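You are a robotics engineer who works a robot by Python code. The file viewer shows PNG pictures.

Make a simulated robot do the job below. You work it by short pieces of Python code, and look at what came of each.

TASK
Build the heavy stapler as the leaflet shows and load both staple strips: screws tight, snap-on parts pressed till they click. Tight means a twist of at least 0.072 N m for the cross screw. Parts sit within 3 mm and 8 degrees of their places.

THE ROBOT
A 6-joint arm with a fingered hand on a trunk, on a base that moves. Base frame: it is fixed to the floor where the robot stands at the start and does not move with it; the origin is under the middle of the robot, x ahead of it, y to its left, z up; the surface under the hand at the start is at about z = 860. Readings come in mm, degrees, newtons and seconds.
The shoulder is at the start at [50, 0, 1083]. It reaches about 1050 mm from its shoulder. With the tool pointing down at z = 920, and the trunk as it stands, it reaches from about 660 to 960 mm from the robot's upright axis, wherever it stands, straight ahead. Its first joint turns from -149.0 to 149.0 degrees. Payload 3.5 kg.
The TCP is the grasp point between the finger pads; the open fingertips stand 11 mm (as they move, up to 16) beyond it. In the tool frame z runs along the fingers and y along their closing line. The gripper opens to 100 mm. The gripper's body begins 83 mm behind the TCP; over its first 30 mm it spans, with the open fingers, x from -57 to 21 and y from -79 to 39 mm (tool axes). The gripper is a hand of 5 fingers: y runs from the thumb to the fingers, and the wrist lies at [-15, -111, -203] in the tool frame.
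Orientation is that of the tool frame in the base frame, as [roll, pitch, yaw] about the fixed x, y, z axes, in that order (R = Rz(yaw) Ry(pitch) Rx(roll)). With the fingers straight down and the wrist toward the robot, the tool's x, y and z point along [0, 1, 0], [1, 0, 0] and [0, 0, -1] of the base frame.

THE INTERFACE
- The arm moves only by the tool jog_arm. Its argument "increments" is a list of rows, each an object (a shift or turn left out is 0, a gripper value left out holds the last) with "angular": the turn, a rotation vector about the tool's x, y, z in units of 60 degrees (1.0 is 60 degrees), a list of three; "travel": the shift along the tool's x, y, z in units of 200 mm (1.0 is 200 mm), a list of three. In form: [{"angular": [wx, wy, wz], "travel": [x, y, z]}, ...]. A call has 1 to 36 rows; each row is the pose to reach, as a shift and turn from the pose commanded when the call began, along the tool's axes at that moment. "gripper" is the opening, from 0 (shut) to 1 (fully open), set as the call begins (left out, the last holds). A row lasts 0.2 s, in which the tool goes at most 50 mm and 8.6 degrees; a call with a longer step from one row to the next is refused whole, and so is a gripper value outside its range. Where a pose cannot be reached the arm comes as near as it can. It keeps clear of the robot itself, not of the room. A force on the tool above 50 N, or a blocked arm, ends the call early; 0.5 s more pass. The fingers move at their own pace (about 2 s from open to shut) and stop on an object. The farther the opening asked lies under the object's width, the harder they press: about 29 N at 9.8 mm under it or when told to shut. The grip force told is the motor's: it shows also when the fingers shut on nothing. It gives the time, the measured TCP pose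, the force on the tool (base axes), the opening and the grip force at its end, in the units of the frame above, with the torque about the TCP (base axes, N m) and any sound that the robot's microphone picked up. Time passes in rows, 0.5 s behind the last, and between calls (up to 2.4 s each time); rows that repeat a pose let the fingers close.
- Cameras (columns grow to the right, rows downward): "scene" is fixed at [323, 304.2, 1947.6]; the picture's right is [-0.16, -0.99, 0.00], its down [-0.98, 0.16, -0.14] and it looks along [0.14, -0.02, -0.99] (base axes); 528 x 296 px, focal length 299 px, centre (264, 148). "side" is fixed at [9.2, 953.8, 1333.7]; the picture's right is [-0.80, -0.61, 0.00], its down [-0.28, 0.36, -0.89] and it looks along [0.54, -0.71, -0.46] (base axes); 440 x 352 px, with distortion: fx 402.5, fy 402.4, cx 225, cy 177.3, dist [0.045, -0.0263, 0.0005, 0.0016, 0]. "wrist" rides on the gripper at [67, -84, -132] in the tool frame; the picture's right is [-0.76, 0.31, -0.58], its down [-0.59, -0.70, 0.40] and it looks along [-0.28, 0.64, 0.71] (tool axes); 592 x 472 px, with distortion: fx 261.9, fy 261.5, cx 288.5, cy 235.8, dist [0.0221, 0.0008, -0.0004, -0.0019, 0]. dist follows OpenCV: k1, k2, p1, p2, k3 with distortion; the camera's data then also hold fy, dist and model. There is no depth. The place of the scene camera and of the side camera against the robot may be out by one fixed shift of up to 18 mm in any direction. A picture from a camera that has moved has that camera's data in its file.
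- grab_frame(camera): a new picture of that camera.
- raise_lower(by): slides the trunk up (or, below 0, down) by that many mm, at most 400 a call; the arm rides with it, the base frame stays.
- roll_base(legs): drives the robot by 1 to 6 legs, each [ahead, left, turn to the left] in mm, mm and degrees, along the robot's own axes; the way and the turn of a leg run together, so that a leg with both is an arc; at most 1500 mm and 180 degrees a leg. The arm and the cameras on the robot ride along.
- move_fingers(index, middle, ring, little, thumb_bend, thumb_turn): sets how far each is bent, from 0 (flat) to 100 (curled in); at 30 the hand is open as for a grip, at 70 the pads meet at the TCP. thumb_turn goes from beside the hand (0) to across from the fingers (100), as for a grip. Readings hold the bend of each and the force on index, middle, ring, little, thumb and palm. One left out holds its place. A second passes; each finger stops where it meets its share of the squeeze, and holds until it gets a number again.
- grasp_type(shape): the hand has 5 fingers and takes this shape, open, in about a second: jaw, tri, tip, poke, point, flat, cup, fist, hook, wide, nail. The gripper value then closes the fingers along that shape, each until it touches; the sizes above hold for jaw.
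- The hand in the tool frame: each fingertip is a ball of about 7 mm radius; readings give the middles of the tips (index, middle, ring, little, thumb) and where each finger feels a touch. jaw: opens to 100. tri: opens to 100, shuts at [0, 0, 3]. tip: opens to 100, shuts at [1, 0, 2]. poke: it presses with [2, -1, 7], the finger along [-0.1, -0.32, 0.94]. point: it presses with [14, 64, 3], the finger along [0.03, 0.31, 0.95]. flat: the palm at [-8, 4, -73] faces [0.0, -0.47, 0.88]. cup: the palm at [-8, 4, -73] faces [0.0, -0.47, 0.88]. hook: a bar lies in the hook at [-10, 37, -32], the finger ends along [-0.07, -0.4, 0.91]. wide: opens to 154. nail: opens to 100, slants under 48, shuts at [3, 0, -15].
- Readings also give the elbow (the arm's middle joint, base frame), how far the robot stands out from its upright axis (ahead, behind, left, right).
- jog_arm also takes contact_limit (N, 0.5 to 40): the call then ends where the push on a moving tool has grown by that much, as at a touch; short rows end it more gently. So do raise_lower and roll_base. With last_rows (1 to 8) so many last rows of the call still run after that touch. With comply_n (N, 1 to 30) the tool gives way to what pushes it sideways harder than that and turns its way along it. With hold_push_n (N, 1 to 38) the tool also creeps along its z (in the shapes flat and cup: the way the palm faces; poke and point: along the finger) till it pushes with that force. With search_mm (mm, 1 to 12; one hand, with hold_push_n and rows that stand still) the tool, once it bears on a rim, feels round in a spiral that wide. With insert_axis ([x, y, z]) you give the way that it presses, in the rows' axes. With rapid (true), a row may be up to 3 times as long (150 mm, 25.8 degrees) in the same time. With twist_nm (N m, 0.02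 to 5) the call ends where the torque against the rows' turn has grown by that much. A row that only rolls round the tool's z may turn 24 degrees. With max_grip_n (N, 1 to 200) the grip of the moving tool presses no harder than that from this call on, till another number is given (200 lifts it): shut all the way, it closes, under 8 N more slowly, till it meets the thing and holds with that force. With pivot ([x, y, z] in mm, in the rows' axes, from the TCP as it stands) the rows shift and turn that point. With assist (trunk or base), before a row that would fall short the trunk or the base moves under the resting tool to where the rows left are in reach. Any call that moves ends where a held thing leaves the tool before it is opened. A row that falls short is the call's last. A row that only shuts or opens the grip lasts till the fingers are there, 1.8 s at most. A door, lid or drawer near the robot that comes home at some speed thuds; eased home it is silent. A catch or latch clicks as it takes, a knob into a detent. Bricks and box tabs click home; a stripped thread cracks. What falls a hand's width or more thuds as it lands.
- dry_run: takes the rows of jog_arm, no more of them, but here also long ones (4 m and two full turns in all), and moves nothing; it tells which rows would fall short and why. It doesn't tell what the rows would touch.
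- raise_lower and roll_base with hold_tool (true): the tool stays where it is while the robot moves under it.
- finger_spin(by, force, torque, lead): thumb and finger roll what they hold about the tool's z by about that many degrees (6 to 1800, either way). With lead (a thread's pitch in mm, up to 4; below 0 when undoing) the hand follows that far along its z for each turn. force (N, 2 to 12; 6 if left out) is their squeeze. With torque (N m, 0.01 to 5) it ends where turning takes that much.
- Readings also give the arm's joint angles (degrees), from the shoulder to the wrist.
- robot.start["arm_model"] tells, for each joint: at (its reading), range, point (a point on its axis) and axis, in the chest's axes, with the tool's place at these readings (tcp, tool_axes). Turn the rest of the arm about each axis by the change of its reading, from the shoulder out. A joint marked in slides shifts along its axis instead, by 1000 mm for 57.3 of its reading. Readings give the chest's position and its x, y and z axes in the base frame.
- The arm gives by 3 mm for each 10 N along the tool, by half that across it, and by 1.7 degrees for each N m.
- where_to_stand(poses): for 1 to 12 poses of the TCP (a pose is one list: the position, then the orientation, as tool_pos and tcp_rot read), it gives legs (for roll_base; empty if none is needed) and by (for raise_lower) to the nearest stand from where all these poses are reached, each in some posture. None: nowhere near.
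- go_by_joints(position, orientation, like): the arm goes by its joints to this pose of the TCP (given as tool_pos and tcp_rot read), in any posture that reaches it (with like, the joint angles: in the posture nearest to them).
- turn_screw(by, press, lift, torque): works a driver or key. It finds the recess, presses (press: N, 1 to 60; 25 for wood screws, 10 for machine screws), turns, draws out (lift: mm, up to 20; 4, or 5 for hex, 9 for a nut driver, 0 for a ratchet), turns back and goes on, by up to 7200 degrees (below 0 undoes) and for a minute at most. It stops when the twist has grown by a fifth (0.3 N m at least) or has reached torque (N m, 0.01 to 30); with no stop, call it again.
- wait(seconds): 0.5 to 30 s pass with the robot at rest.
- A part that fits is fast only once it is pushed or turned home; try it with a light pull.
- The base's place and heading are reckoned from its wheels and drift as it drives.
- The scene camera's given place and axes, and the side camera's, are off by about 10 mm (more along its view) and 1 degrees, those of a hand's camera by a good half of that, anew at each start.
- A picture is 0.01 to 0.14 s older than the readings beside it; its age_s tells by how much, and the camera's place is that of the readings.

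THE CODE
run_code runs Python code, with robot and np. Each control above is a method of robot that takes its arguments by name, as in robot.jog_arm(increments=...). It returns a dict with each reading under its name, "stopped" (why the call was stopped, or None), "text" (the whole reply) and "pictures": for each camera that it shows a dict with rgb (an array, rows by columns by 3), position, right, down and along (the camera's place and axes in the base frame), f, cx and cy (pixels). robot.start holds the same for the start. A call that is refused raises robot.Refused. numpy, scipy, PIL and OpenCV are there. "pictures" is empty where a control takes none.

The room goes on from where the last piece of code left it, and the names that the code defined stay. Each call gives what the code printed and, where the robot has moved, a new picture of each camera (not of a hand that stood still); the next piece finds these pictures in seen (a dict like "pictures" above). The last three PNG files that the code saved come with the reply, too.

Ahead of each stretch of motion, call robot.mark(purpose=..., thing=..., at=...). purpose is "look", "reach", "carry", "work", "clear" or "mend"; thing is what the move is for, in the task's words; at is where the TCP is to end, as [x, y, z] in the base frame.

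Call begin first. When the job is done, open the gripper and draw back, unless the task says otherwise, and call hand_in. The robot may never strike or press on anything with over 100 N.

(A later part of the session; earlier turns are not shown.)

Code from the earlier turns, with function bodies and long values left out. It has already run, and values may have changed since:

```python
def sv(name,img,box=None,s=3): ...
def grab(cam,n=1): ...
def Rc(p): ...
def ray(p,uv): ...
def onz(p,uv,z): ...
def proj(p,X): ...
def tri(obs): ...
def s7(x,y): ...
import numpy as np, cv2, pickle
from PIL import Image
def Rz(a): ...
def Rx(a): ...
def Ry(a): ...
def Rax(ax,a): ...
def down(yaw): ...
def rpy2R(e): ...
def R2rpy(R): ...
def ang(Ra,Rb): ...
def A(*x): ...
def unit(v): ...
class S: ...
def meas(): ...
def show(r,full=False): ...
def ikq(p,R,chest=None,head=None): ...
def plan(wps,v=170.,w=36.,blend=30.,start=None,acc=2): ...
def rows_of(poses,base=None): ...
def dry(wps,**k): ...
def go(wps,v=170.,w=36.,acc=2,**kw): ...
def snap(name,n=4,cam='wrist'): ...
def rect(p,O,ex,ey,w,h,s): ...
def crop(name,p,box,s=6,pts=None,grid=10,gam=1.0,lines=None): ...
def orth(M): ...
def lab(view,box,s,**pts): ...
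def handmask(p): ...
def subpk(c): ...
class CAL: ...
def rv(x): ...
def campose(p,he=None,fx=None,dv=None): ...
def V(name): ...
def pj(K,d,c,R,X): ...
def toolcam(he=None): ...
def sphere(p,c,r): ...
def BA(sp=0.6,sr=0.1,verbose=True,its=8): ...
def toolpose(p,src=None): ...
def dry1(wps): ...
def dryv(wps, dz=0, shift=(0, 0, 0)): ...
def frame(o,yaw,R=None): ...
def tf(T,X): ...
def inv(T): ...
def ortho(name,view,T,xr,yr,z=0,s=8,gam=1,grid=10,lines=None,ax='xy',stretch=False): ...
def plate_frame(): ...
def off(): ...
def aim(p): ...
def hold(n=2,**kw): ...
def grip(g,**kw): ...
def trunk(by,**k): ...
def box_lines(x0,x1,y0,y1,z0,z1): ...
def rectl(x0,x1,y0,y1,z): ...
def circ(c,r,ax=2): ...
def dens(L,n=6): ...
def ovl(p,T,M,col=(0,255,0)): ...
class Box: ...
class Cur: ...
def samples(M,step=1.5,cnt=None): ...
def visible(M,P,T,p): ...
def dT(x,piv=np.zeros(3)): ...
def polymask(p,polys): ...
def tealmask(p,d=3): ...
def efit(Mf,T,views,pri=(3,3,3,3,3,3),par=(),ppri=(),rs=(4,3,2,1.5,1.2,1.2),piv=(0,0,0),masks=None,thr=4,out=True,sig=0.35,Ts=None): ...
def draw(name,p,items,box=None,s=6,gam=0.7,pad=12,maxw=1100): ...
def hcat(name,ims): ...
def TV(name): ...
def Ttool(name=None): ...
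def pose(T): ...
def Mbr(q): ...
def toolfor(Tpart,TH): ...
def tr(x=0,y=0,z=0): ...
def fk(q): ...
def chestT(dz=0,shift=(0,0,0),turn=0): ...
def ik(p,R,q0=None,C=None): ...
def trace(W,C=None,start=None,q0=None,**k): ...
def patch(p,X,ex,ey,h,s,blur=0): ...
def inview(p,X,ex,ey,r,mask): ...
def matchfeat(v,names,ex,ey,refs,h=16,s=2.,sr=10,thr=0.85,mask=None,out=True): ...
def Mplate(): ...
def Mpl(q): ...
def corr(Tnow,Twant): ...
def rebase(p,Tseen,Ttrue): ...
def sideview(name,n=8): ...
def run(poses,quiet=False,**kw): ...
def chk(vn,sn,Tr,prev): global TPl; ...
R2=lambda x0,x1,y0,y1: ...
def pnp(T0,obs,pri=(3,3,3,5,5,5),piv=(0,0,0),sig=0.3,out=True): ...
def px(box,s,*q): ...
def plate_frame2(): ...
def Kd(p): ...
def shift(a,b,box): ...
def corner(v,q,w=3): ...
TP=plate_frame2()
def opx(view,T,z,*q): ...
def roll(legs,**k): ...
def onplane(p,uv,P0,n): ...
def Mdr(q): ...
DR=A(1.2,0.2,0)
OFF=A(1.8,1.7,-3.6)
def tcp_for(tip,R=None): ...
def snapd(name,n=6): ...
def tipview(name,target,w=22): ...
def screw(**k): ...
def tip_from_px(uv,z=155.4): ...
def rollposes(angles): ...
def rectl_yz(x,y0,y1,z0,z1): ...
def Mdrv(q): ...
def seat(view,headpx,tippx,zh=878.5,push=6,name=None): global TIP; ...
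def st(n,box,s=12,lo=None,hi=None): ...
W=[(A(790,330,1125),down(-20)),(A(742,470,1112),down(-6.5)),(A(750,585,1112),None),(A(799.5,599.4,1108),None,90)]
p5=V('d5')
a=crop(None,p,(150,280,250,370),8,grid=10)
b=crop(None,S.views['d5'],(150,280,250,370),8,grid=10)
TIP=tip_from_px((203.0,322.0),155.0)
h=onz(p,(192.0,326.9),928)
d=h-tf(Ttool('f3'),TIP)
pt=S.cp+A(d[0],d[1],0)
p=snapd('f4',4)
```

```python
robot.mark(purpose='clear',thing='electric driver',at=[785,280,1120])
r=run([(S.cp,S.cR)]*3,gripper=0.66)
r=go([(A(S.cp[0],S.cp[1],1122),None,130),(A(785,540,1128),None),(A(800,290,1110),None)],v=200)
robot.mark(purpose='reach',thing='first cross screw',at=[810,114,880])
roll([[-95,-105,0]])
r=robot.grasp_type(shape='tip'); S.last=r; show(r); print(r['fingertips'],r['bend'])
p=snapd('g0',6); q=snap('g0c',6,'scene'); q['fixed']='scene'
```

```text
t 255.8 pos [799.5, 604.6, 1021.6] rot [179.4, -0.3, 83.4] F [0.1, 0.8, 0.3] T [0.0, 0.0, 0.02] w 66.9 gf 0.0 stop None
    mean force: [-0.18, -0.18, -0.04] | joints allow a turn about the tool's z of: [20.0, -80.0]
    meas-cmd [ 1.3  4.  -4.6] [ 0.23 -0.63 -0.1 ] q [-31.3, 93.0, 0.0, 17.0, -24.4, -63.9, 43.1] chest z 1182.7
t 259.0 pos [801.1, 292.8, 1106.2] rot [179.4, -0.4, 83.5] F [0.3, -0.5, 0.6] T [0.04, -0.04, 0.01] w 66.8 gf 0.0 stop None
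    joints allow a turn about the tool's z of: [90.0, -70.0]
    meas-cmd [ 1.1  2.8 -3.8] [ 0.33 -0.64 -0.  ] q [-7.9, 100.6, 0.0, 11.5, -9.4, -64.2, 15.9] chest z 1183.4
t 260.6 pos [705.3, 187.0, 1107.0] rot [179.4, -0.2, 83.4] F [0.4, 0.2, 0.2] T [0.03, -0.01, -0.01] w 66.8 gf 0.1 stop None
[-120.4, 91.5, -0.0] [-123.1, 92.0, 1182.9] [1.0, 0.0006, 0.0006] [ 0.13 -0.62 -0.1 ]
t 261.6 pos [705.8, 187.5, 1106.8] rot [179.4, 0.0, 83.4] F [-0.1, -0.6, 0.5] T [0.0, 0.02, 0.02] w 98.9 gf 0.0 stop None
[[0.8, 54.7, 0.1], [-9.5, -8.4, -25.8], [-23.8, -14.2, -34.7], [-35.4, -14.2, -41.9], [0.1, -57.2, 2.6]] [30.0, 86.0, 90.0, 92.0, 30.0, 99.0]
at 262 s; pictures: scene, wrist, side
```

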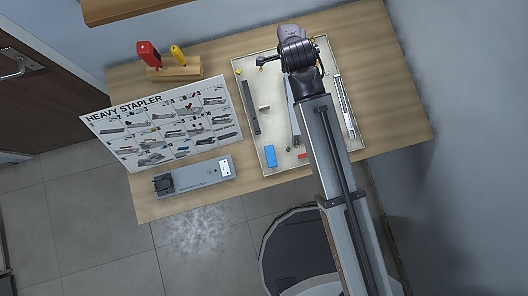

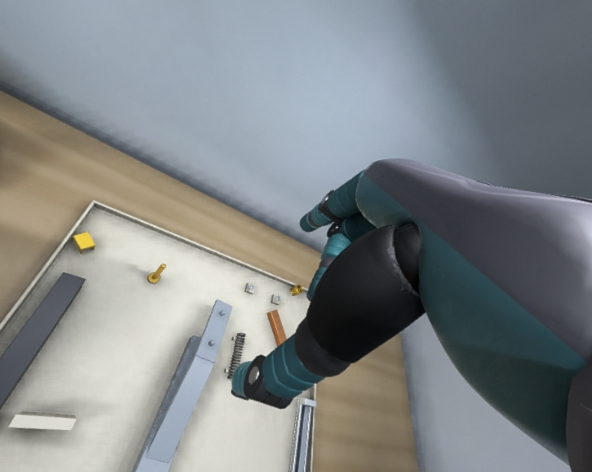

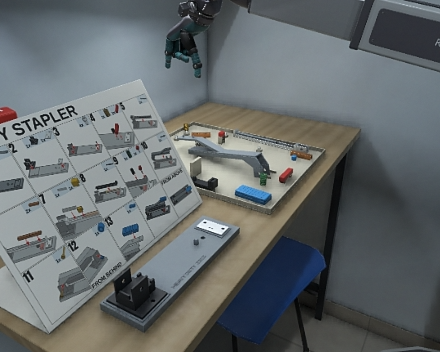

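```python
SC=[A(810,114,878.5),A(813.4,64,878.5),A(706,1.5,878.5),A(561,32,878.5)]
def aim(p): return np.array(p,float)-OFF-DR
W=[(aim(SC[0]+A(-8,5,80)),down(6.7)),(aim(SC[0]+A(0,0,28)),None,100)]
print(ikq(*W[0][:2]),ikq(aim(SC[0]),down(6.7)))
r=go(W,gripper=0.24); print(r['fingertips'])
p=snapd('g1',8)
u=proj(p,SC[0]); print(u)
crop('a.png',p,(u[0]-50,u[1]-45,u[0]+70,u[1]+45),11,pts=[u,proj(p,SC[1])],grid=10)
```

```text
{'L': 763, 'el': np.float64(-1.3), 'az': np.float64(-0.3), 'j6': np.float64(52.0), 'ok': True} {'L': 777, 'el': np.float64(-7.2), 'az': np.float64(-0.6), 'j6': np.float64(46.2), 'ok': True}
t 264.1 pos [811.6, 113.5, 907.2] rot [179.6, 0.0, 96.5] F [-0.2, 0.0, 0.0] T [-0.02, -0.01, -0.02] w 25.6 gf 0.1 stop None
    joints allow a turn about the tool's z of: [60.0, -30.0]
    meas-cmd [ 4.6  1.4 -2.9] [ 0.05 -0.4  -0.2 ] q [0.5, 84.5, 0.0, 17.0, 5.7, -47.5, -9.4] chest z 1182.7
[[-0.7, 18.7, 4.2], [-9.4, -12.3, -31.4], [-24.6, -16.4, -40.9], [-32.9, -15.1, -48.9], [0.2, -19.5, 2.8]]
[260.65 296.51]
at 264 s; pictures: scene, wrist, side, a.png
```

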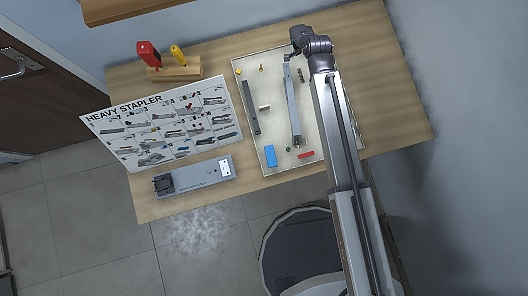

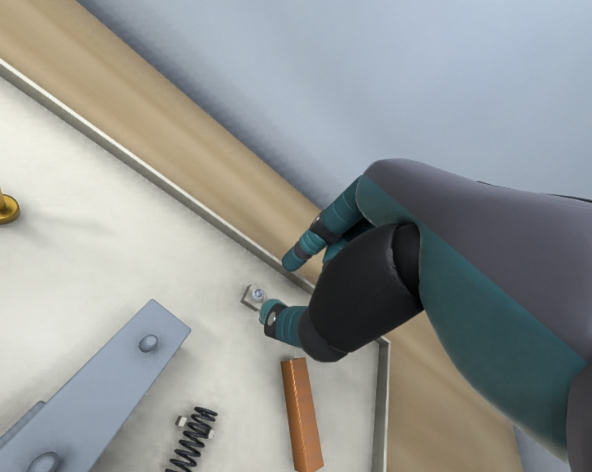

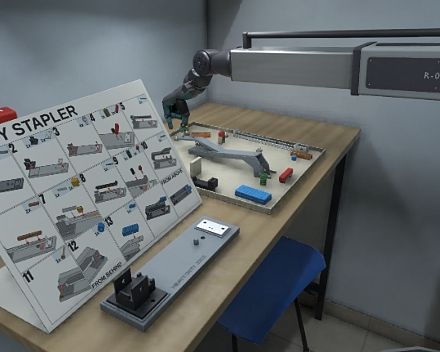

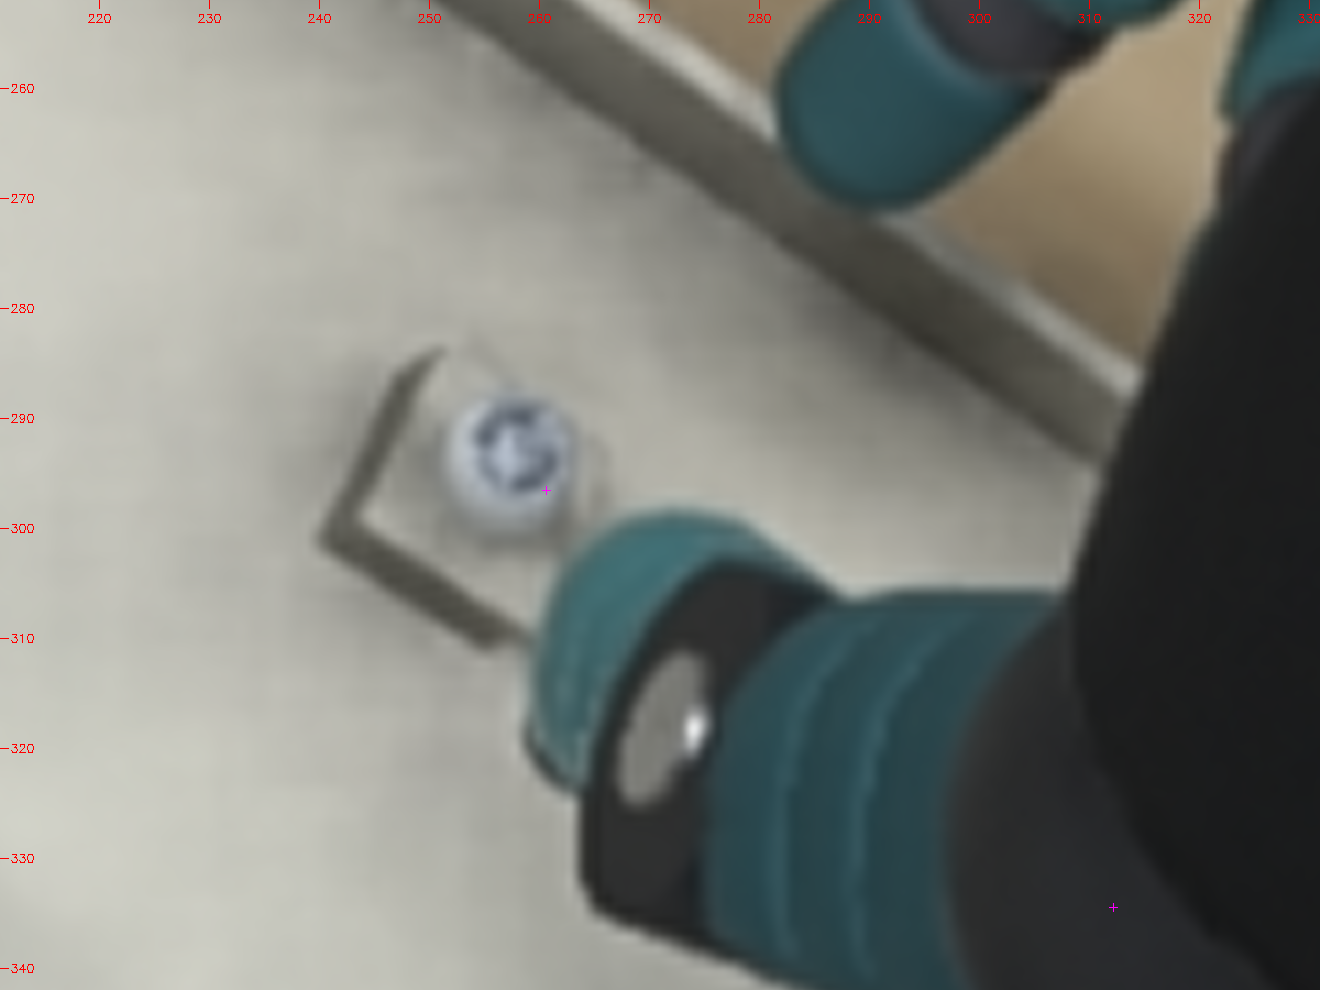

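```python
c0=onz(p,(240,301),865.4); print('floor corner',c0)
for z in (869,870,871,872): print(z,proj(p,A(c0[0],c0[1],z)))
zt=870.6
cs=onz(p,[(243.6,298.7),(251.5,283.5),(265.8,292.3)],zt); print(cs, np.linalg.norm(cs[0]-cs[1]),np.linalg.norm(cs[2]-cs[1]))
cen=(cs[0]+cs[2])/2; print('centre',cen)
for z in (872,874,876,877,878,879): print(z,proj(p,A(cen[0],cen[1],z)))
def circ(c,r,z,n=40): t=np.linspace(0,2*np.pi,n+1); return np.c_[c[0]+r*np.cos(t),c[1]+r*np.sin(t),np.full(n+1,z)]
crop('a.png',p,(236,278,274,314),30,lines=[proj(p,circ(cen,4.5,877)),(proj(p,circ(cen,4.5,874)),(255,0,0))],grid=5)
```

```text
floor corner [804.24 121.26 865.4 ]
869 [242.33 299.83]
870 [242.99 299.5 ]
871 [243.66 299.16]
872 [244.33 298.83]
[[804.69 121.37 870.6 ]
 [817.85 122.51 870.6 ]
 [819.94 109.52 870.6 ]] 13.212162077021798 13.160334979690811
centre [812.31 115.44 870.6 ]
872 [256.05 294.91]
874 [257.44 294.23]
876 [258.85 293.54]
877 [259.56 293.18]
878 [260.28 292.83]
879 [261.01 292.47]
at 264 s; pictures: a.png
```

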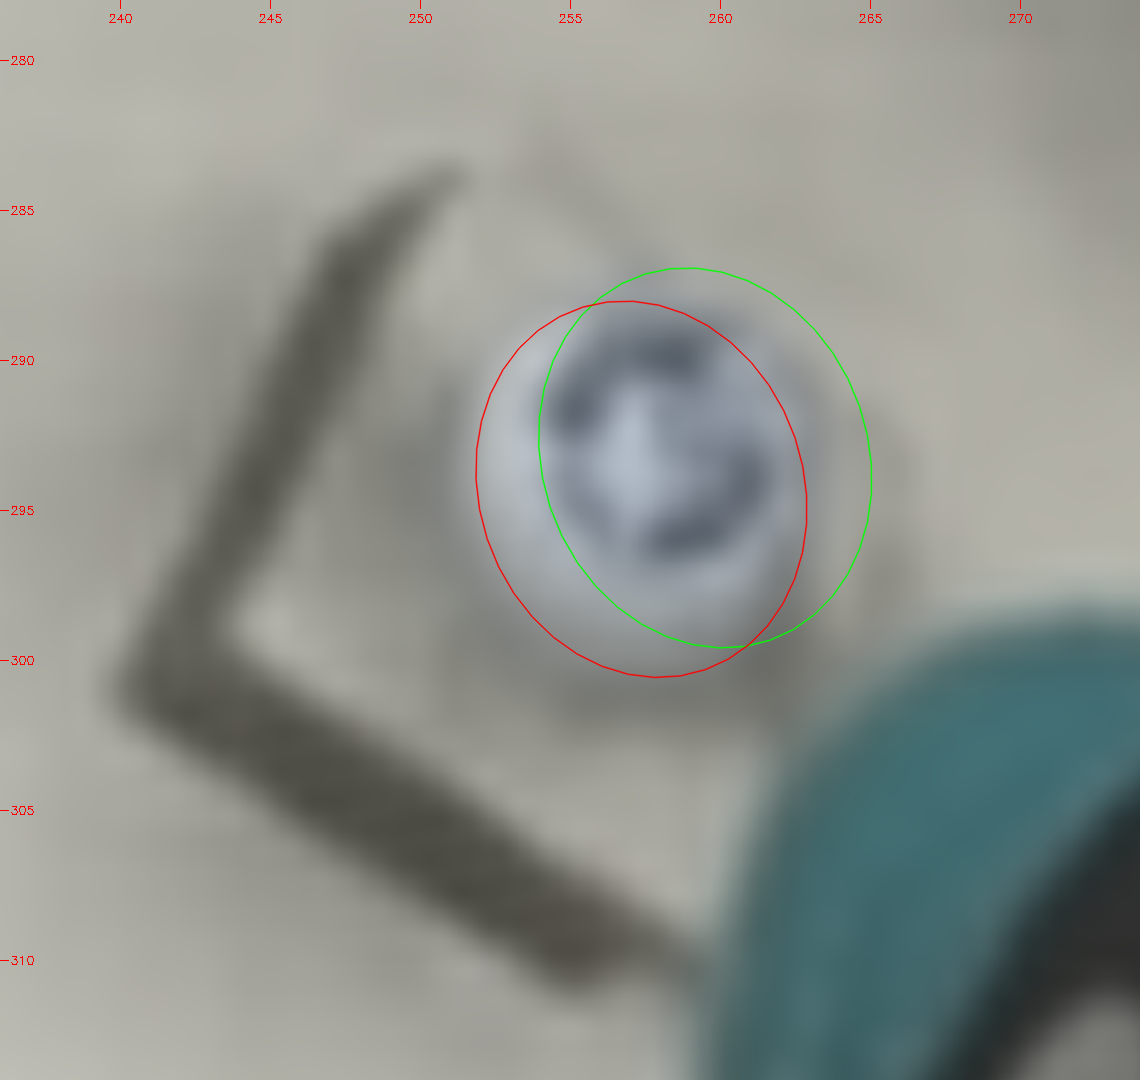

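```python
PIN=A(-0.2,-0.4,3.4)   # middle between the tips, tool frame
def to_pinch(view,target,tool=None):
    d=np.array(target)-tf(Ttool(view),PIN if tool is None else tool); return d
h=onz(p,(258.3,293.3),878.3); print(h)
d=to_pinch('g1',A(h[0],h[1],877.0)); print(d)
r=go([(S.cp+A(d[0],d[1],d[2]*0.4),None,50),(S.cp+d,None,40)],gripper=0.18); print(r['fingertips'])
p=snapd('g2',8)
u=proj(p,h); print(u, tf(Ttool('g2'),PIN))
crop('a.png',p,(u[0]-45,u[1]-40,u[0]+45,u[1]+40),13,pts=[u],grid=10)
```

```text
[810.86 116.62 878.3 ]
[ -1.4    3.24 -26.84]
t 265.8 pos [808.6, 117.9, 879.5] rot [179.6, 0.0, 96.5] F [1.4, 0.7, 0.0] T [0.0, -0.05, 0.01] w 17.0 gf 0.1 stop None
    joints allow a turn about the tool's z of: [60.0, -30.0]
    meas-cmd [ 3.    2.56 -3.76] [ 0.05 -0.4  -0.2 ] q [0.2, 82.5, 0.0, 17.1, 5.6, -45.5, -9.2] chest z 1182.7
[[-0.4, 16.7, 2.7], [-9.2, -12.1, -32.6], [-23.0, -17.4, -40.9], [-32.9, -15.1, -48.9], [-0.4, -14.1, 1.7]]
[286.96 283.23] [809.56 117.5  876.25]
at 266 s; pictures: scene, wrist, side, a.png
```

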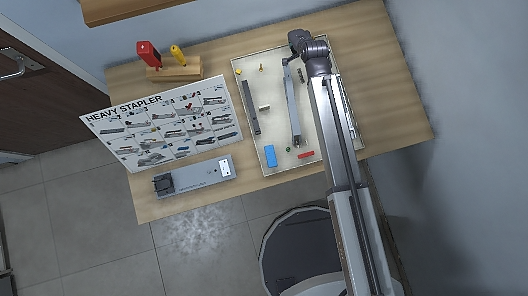

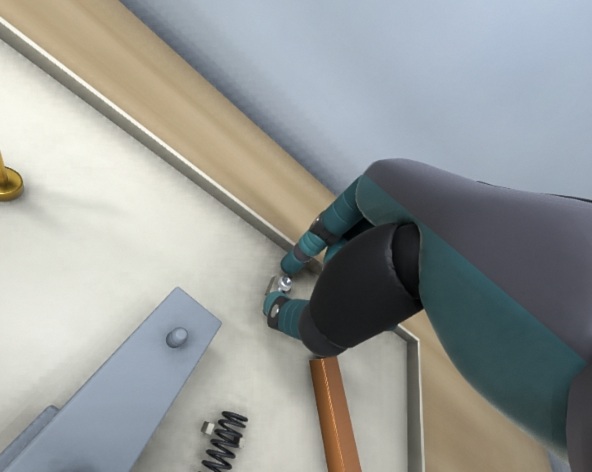

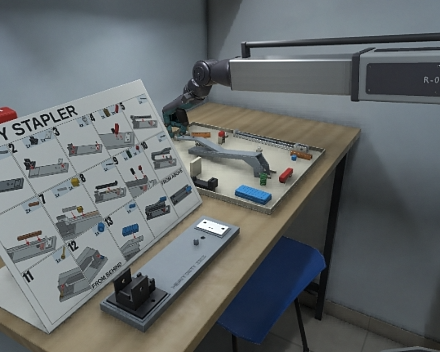

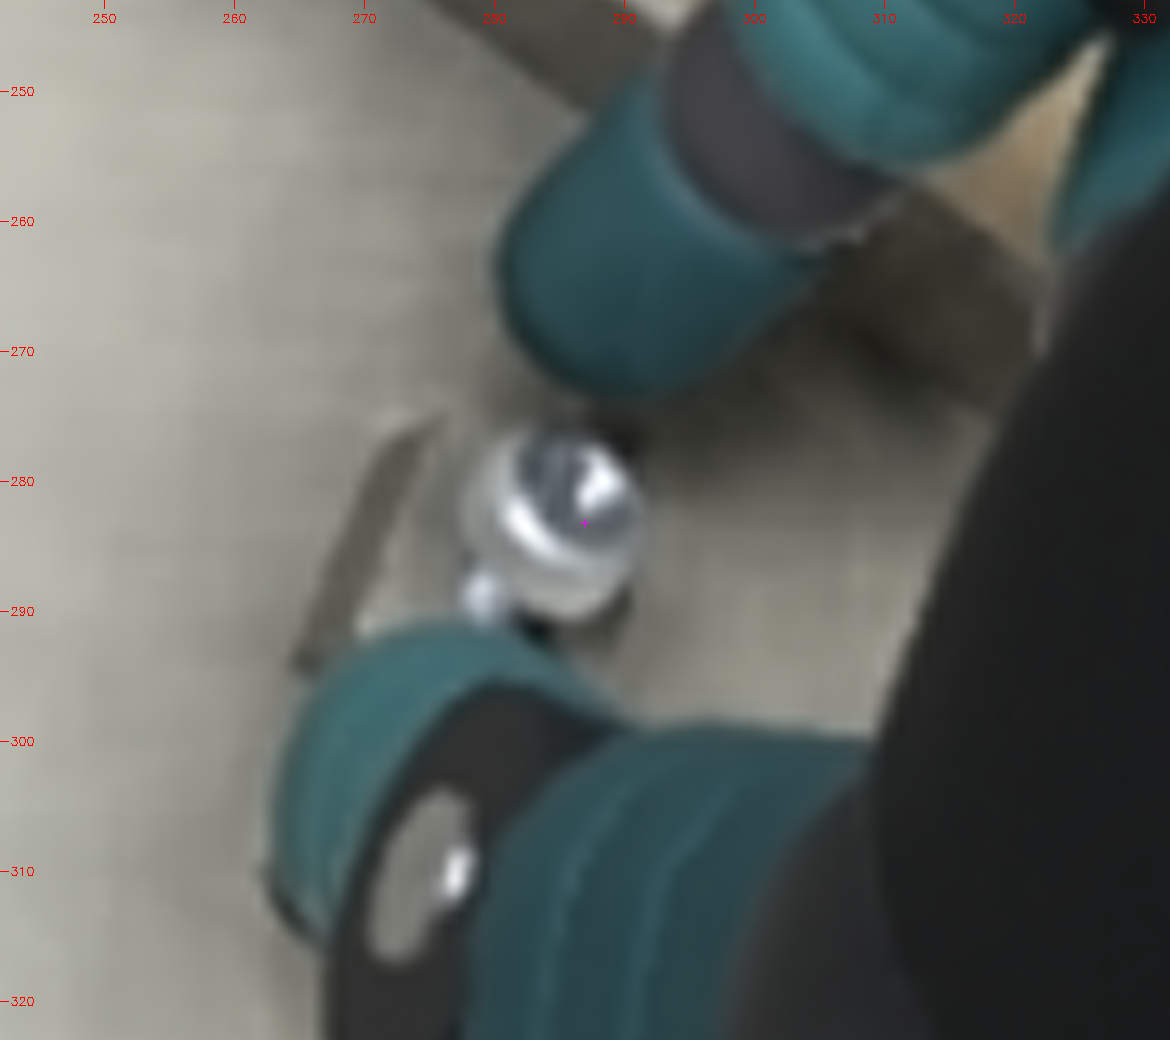

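```python
c0=onz(p,(264.6,294.3),865.4); c1=onz(p,(276.3,274.8),870.7); print(c0,c1)
U=A(np.cos(np.radians(6.7)),np.sin(np.radians(6.7)),0); Vv=A(-U[1],U[0],0)
bc=(c0+6.6*U-6.6*Vv+c1-6.6*U-6.6*Vv)/2; print('block centre',bc,'head',onz(p,(286.3,280.3),877.7))
tv=TV('g2'); 
print('tips px',proj(tv,np.array(S.last['fingertips'])[[0,4]]))
d=to_pinch('g2',A(bc[0],bc[1],876.8),A(-0.3,0,2.8)); print(d)
```

```text
[802.08 121.43 865.4 ] [815.74 122.99 870.7 ]
block centre [809.68 115.66 868.05] head [812.66 117.71 877.7 ]
tips px [[292.18 263.88]
 [277.82 303.06]]
[-0.28 -1.8  -0.05]
at 266 s; pictures: none, as the robot has not moved
```

```python
pt=S.cp+A(d[0],d[1]*0.85,0.2)
r=run([(pt,S.cR)]*2,quiet=True)
r=grip(0,max_grip_n=7)
p=snapd('g3',8)
crop('a.png',p,(250,250,320,320),15,grid=10)
```

```text
t 269.7 pos [809.4, 116.2, 880.8] rot [179.7, 0.1, 96.5] F [-0.1, -0.4, 0.6] T [-0.01, 0.01, 0.0] w 19.8 gf 0.0 stop None
    mean force: [-0.11, -0.06, 0.01] | joints allow a turn about the tool's z of: [60.0, -30.0]
    meas-cmd [ 4.08  2.38 -2.66] [-0.06 -0.31 -0.2 ] q [0.3, 82.6, 0.0, 17.0, 5.7, -45.5, -9.4] chest z 1182.7
    tips [[0.7, 12.7, 1.7], [-8.7, -11.5, -32.9], [-23.0, -15.7, -40.5], [-33.3, -16.3, -47.8], [-0.4, -12.6, 2.7]] ff [0.0, 0.0, 0.1, 0.0, 0.0, 0.1]
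at 272 s; pictures: scene, wrist, side, a.png
```

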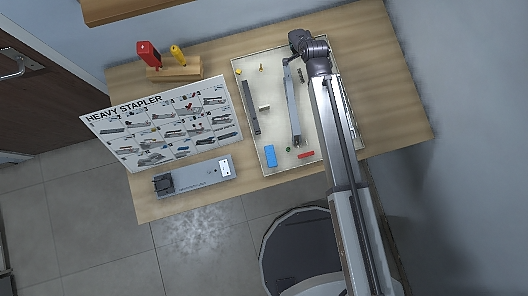

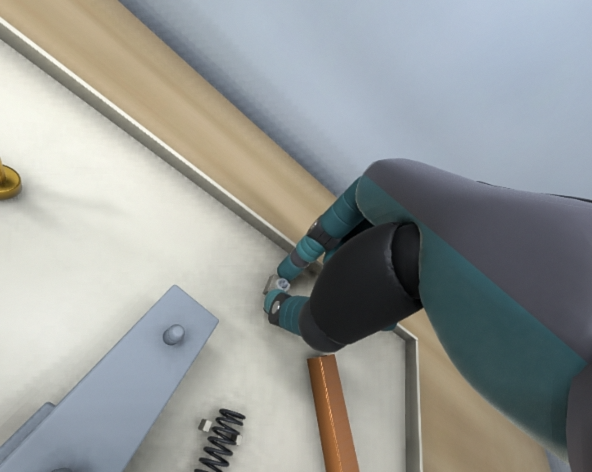

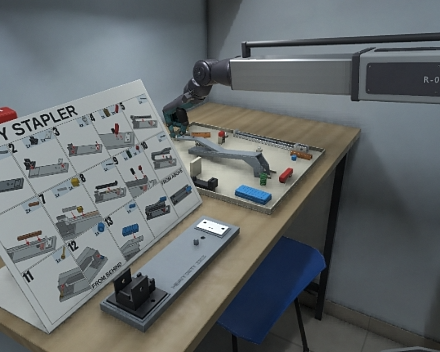

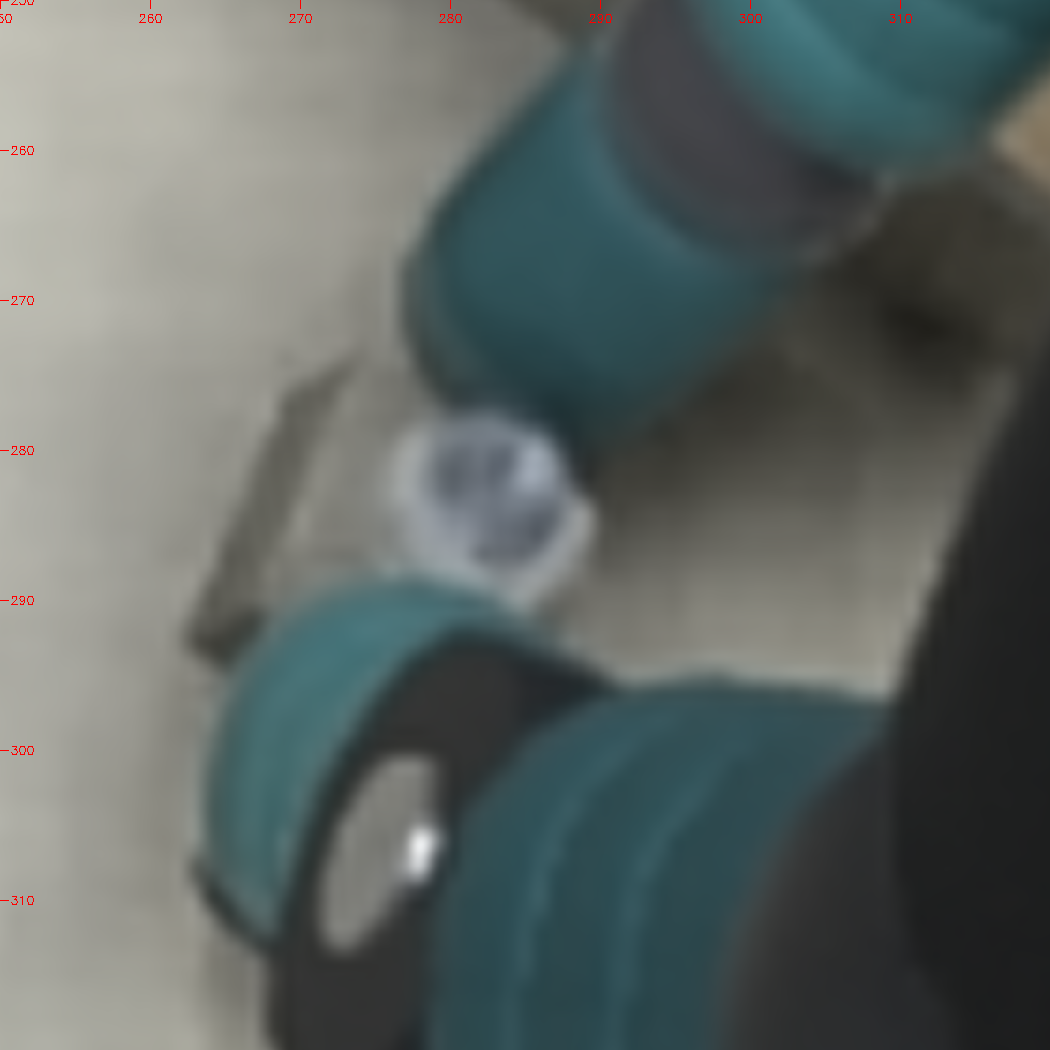

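```python
r=robot.grab_frame(camera='wrist'); print(r['text'])
p=snapd('g4',8)
crop('a.png',p,(250,250,320,320),15,grid=10)
```

```text
taken
at 272 s; pictures: a.png
```

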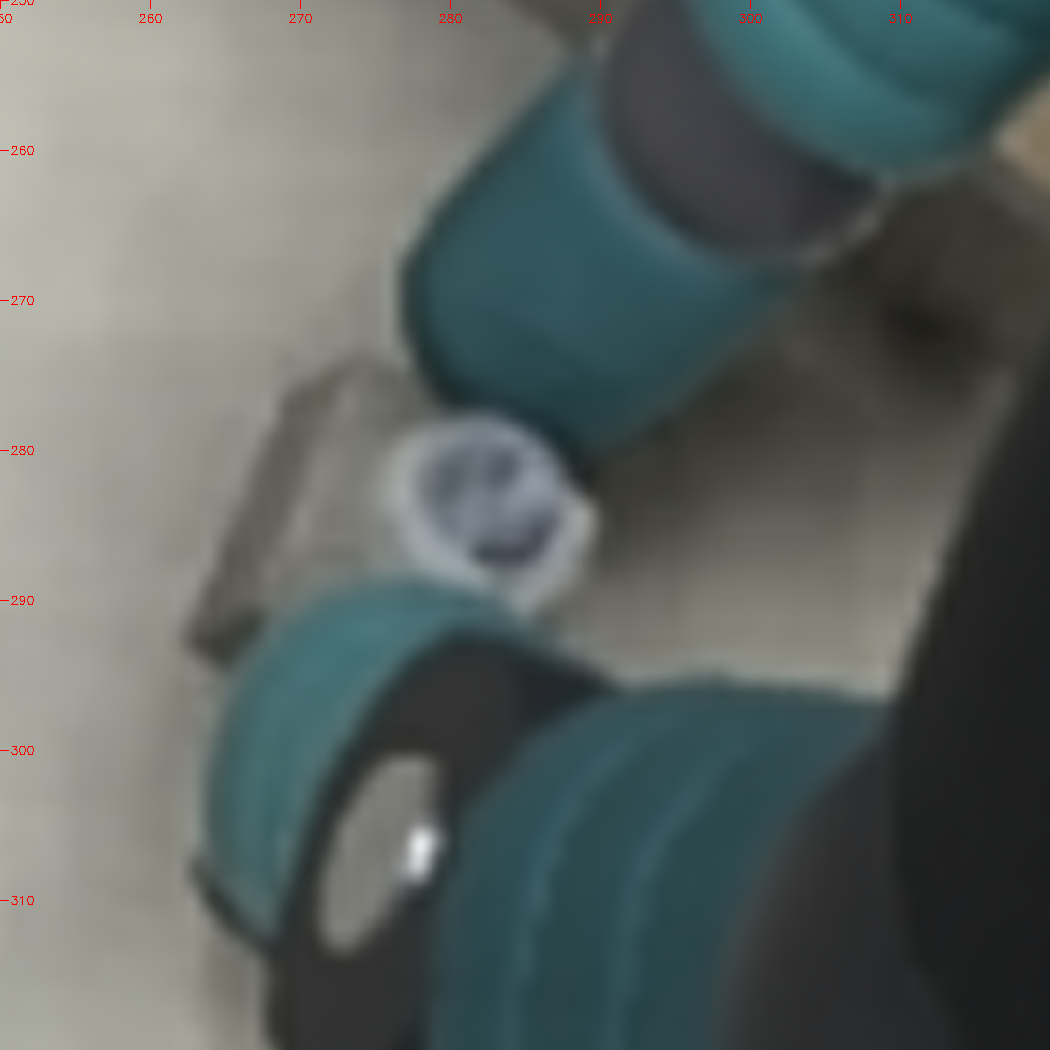

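```python
robot.mark(purpose='carry',thing='first cross screw',at=[416,650,890])
r=go([(S.cp+A(0,0,8),None,20),(S.cp+A(0,0,50),None,70)]); print(r['fingertips'],r['finger forces'],r.get('touch'))
p=snapd('g5',8)
a=crop(None,p,(250,250,320,320),12,grid=10)
q=snap('g5s',8,'side'); q['fixed']='side'; u=proj(V('g5s'),meas()[0]); b=crop(None,q,(u[0]-17,u[1]-20,u[0]+18,u[1]+15),24,grid=10)
hcat('a.png',[a,b])
```

```text
t 274.2 pos [808.8, 115.9, 928.9] rot [179.7, 0.1, 96.5] F [0.2, 0.7, 0.3] T [0.01, 0.02, -0.01] w 1.1 gf 7.0 stop None
    touch: [[1.3, 2.3, 2.4], -, -, -, [1.1, -7.4, 3.8]] | joints allow a turn about the tool's z of: [60.0, -30.0]
    meas-cmd [ 3.48  2.08 -4.56] [-0.06 -0.31 -0.2 ] q [0.3, 86.2, 0.0, 16.8, 5.4, -49.1, -9.0] chest z 1182.7
[[1.8, 5.8, 1.0], [-8.4, -15.1, -49.2], [-23.7, -19.6, -54.6], [-32.2, -17.2, -63.0], [0.4, -12.5, 3.8]] [7.0, 0.0, 0.1, 0.1, 7.1, 0.1] [[1.3, 2.3, 2.4], None, None, None, [1.1, -7.4, 3.8]]
at 274 s; pictures: scene, wrist, side, a.png
```

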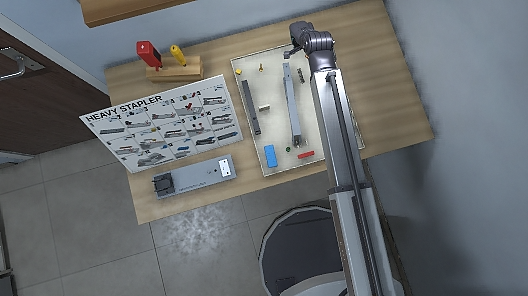

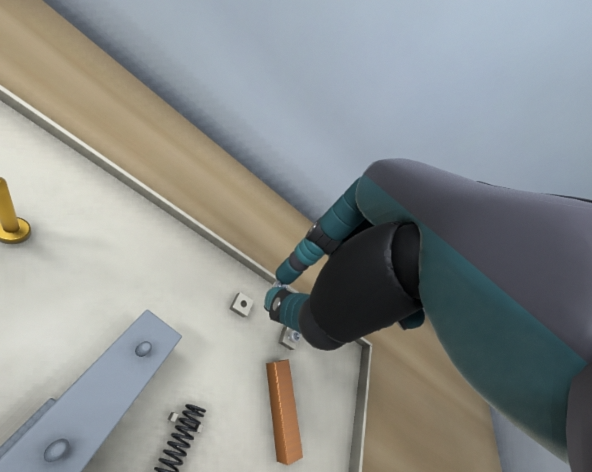

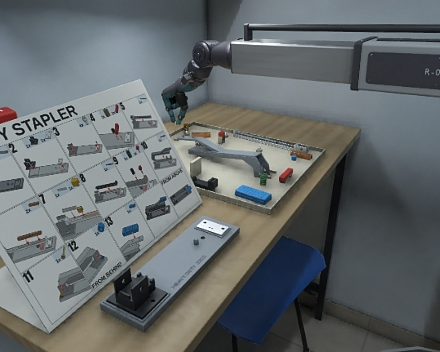

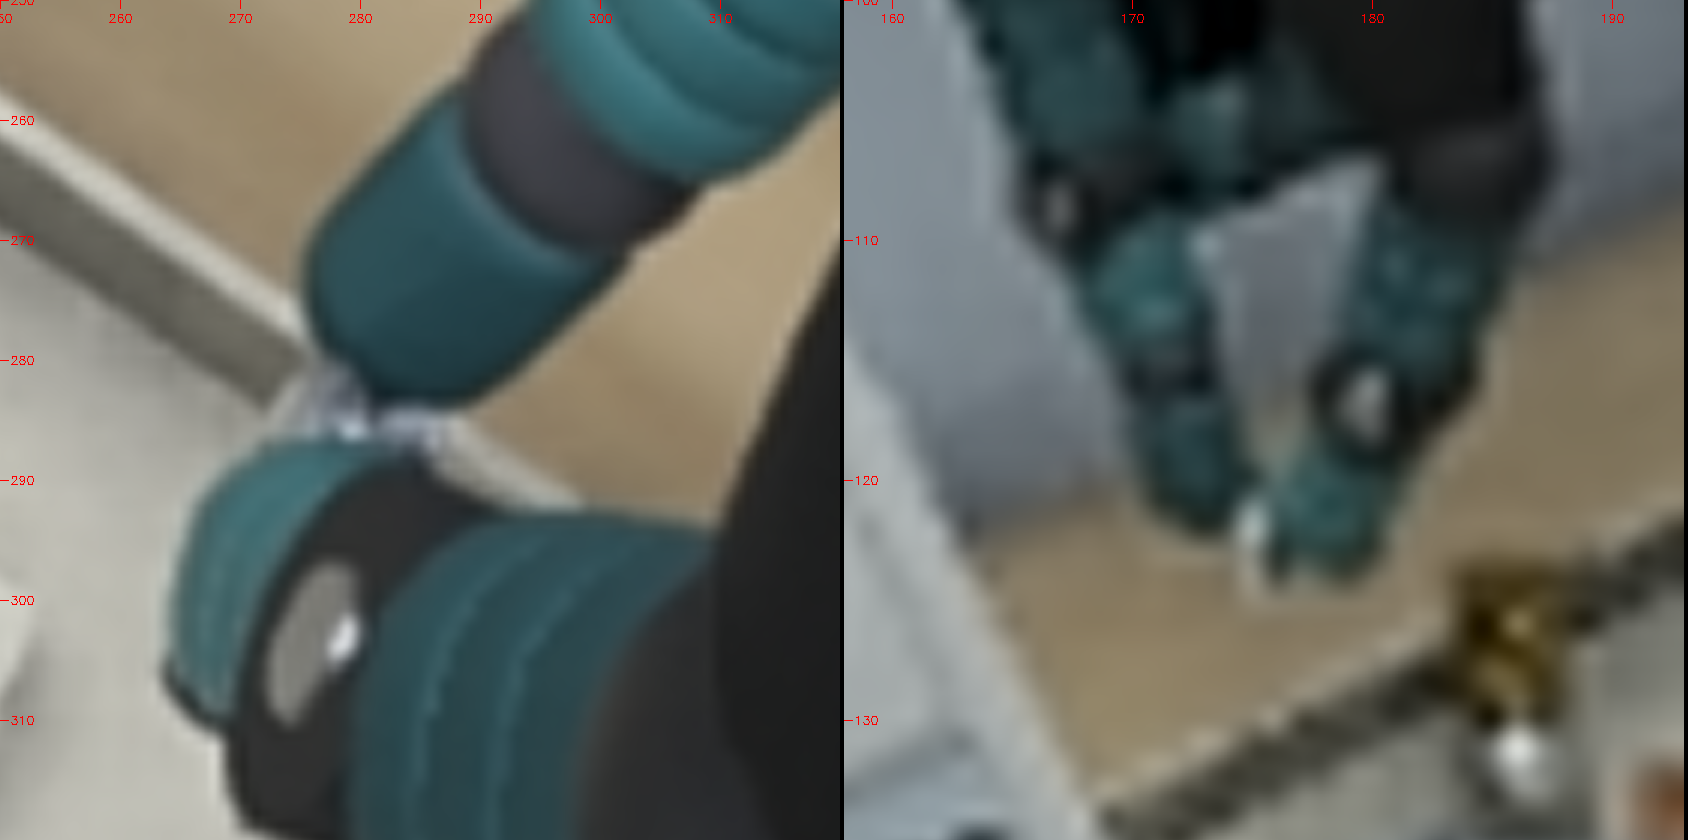

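```python
HOLE={'af':tf(TP,A(221.9,20.8,0)),'an':tf(TP,A(221.9,-20.8,0)),'bf':tf(TP,A(0,27.9,0)),'bn':tf(TP,A(0,-27.9,0))}; print(HOLE)
robot.mark(purpose='carry',thing='first cross screw',at=list(HOLE['af']+A(0,0,16)))
W=[(A(770,140,975),None),(A(540,285,975),down(2)),(A(455,385,945),down(0)),(aim(HOLE['af']+A(0,-4,42)),down(0),110)]
trace(W)
r=go(W,v=200); print(r['fingertips'],r['finger forces'],r.get('touch'))
p=snapd('g6',8)
q=snap('g6s',12,'side'); q['fixed']='side'; u=proj(V('g6s'),meas()[0]); print(u)
a=crop(None,p,(220,250,320,350),9,grid=10); b=crop(None,q,(u[0]-22,u[1]-15,u[0]+23,u[1]+30),20,grid=10)
hcat('a.png',[a,b])
```

```text
{'af': array([434.58, 428.99, 876.37]), 'an': array([393.26, 424.16, 876.37]), 'bf': array([415.89, 650.21, 876.37]), 'bn': array([360.47, 643.74, 876.37])}
n 19 min [-38.9  83.5   0.    1.2 -27.1 -56.2  -9. ] max [  0.3  89.6   0.   16.2   5.5 -50.3  48.7] end [-38.9  83.5   0.    1.4 -27.1 -56.2  48.7] bad []
t 278.4 pos [435.9, 425.2, 914.4] rot [179.4, 0.1, 89.9] F [0.2, 0.6, 0.2] T [0.02, -0.01, -0.02] w 0.1 gf 7.2 stop None
    joints allow a turn about the tool's z of: [100.0, -170.0]
    meas-cmd [ 4.32  2.11 -7.57] [-0.1 -0.6 -0.1] q [-38.8, 82.5, 0.0, 1.7, -27.7, -54.9, 49.3] chest z 1182.6
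[[2.1, 4.9, 1.7], [-8.1, -15.2, -49.0], [-23.7, -19.6, -54.6], [-32.2, -17.2, -63.0], [-0.5, -5.9, 2.4]] [0.0, 0.1, 0.0, 0.1, 0.0, 0.1] None
[205.19 207.02]
at 278 s; pictures: scene, wrist, side, a.png
```

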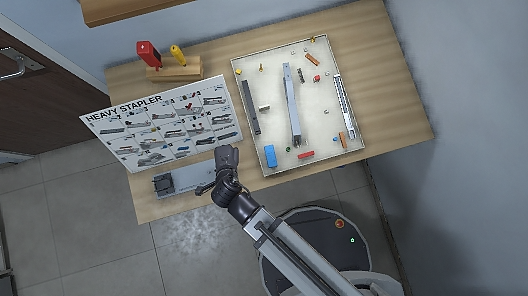

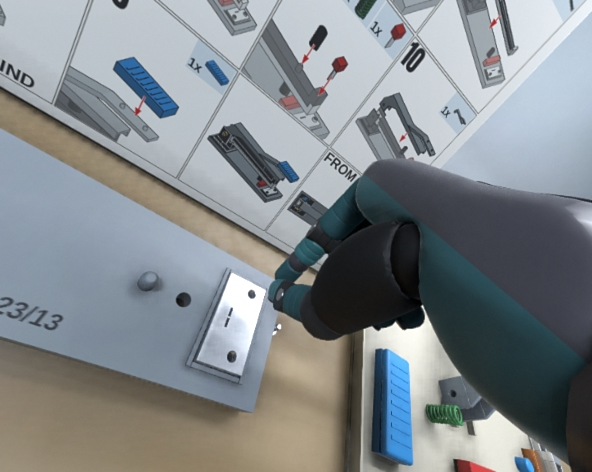

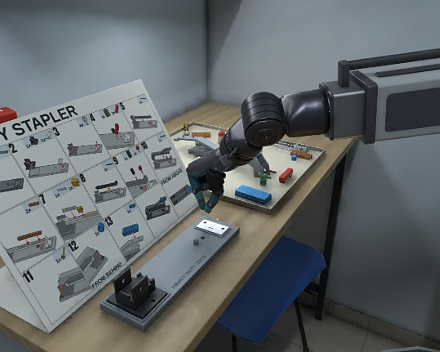

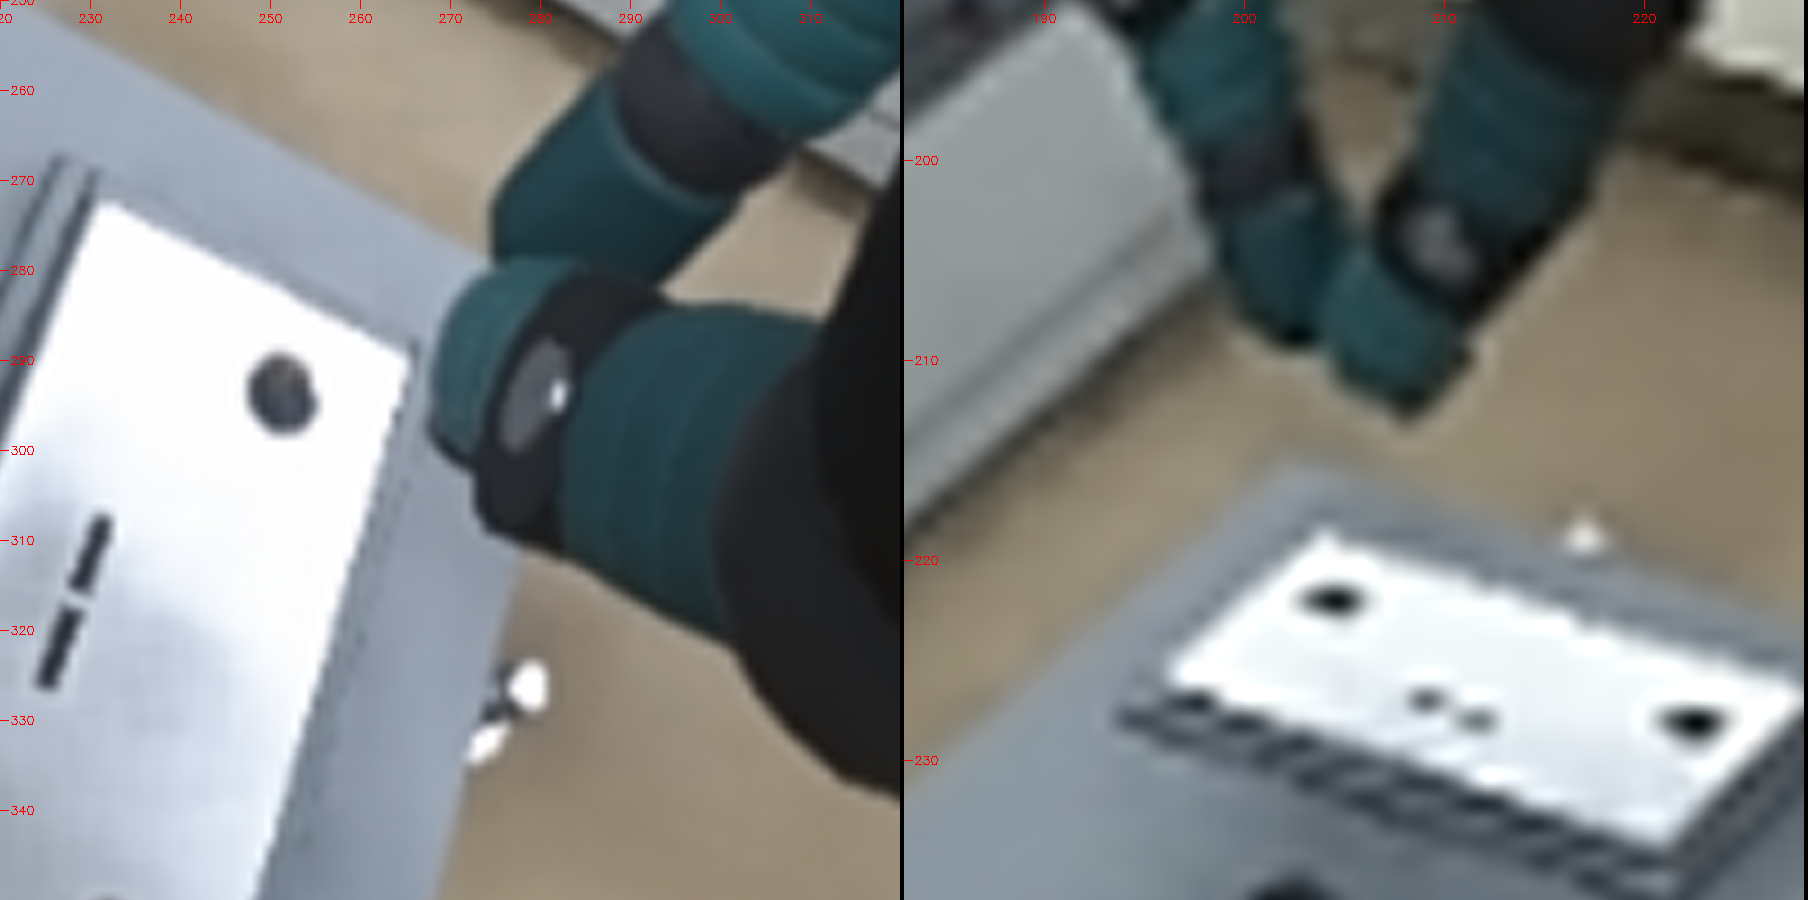

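```python
p=snapd('g7',12)
a=crop(None,p,(255,310,300,350),20,grid=5,gam=1.0); b=crop(None,S.views['g6s'],(205,208,230,230),36,grid=5)
hcat('a.png',[a,b])
for uv in [(278.7,326.2),(273.8,332.7)]:
    for z in (864,866,868): 
        X=onz(p,uv,z); print(uv,z,X,tf(inv(TP),X))
ortho('b.png','g7',TP,(195,290),(-50,50),z=3.7,s=9)
```

```text
(278.7, 326.2) 864 [433.62 393.06 864.  ] [257.48  15.68 -12.37]
(278.7, 326.2) 866 [432.7  394.12 866.  ] [256.31  14.89 -10.37]
(278.7, 326.2) 868 [431.78 395.19 868.  ] [255.14  14.1   -8.37]
(273.8, 332.7) 864 [427.08 395.2  864.  ] [254.59   9.43 -12.37]
(273.8, 332.7) 866 [426.23 396.25 866.  ] [253.45   8.71 -10.37]
(273.8, 332.7) 868 [425.38 397.29 868.  ] [252.31   7.98  -8.37]
at 278 s; pictures: a.png, b.png
```

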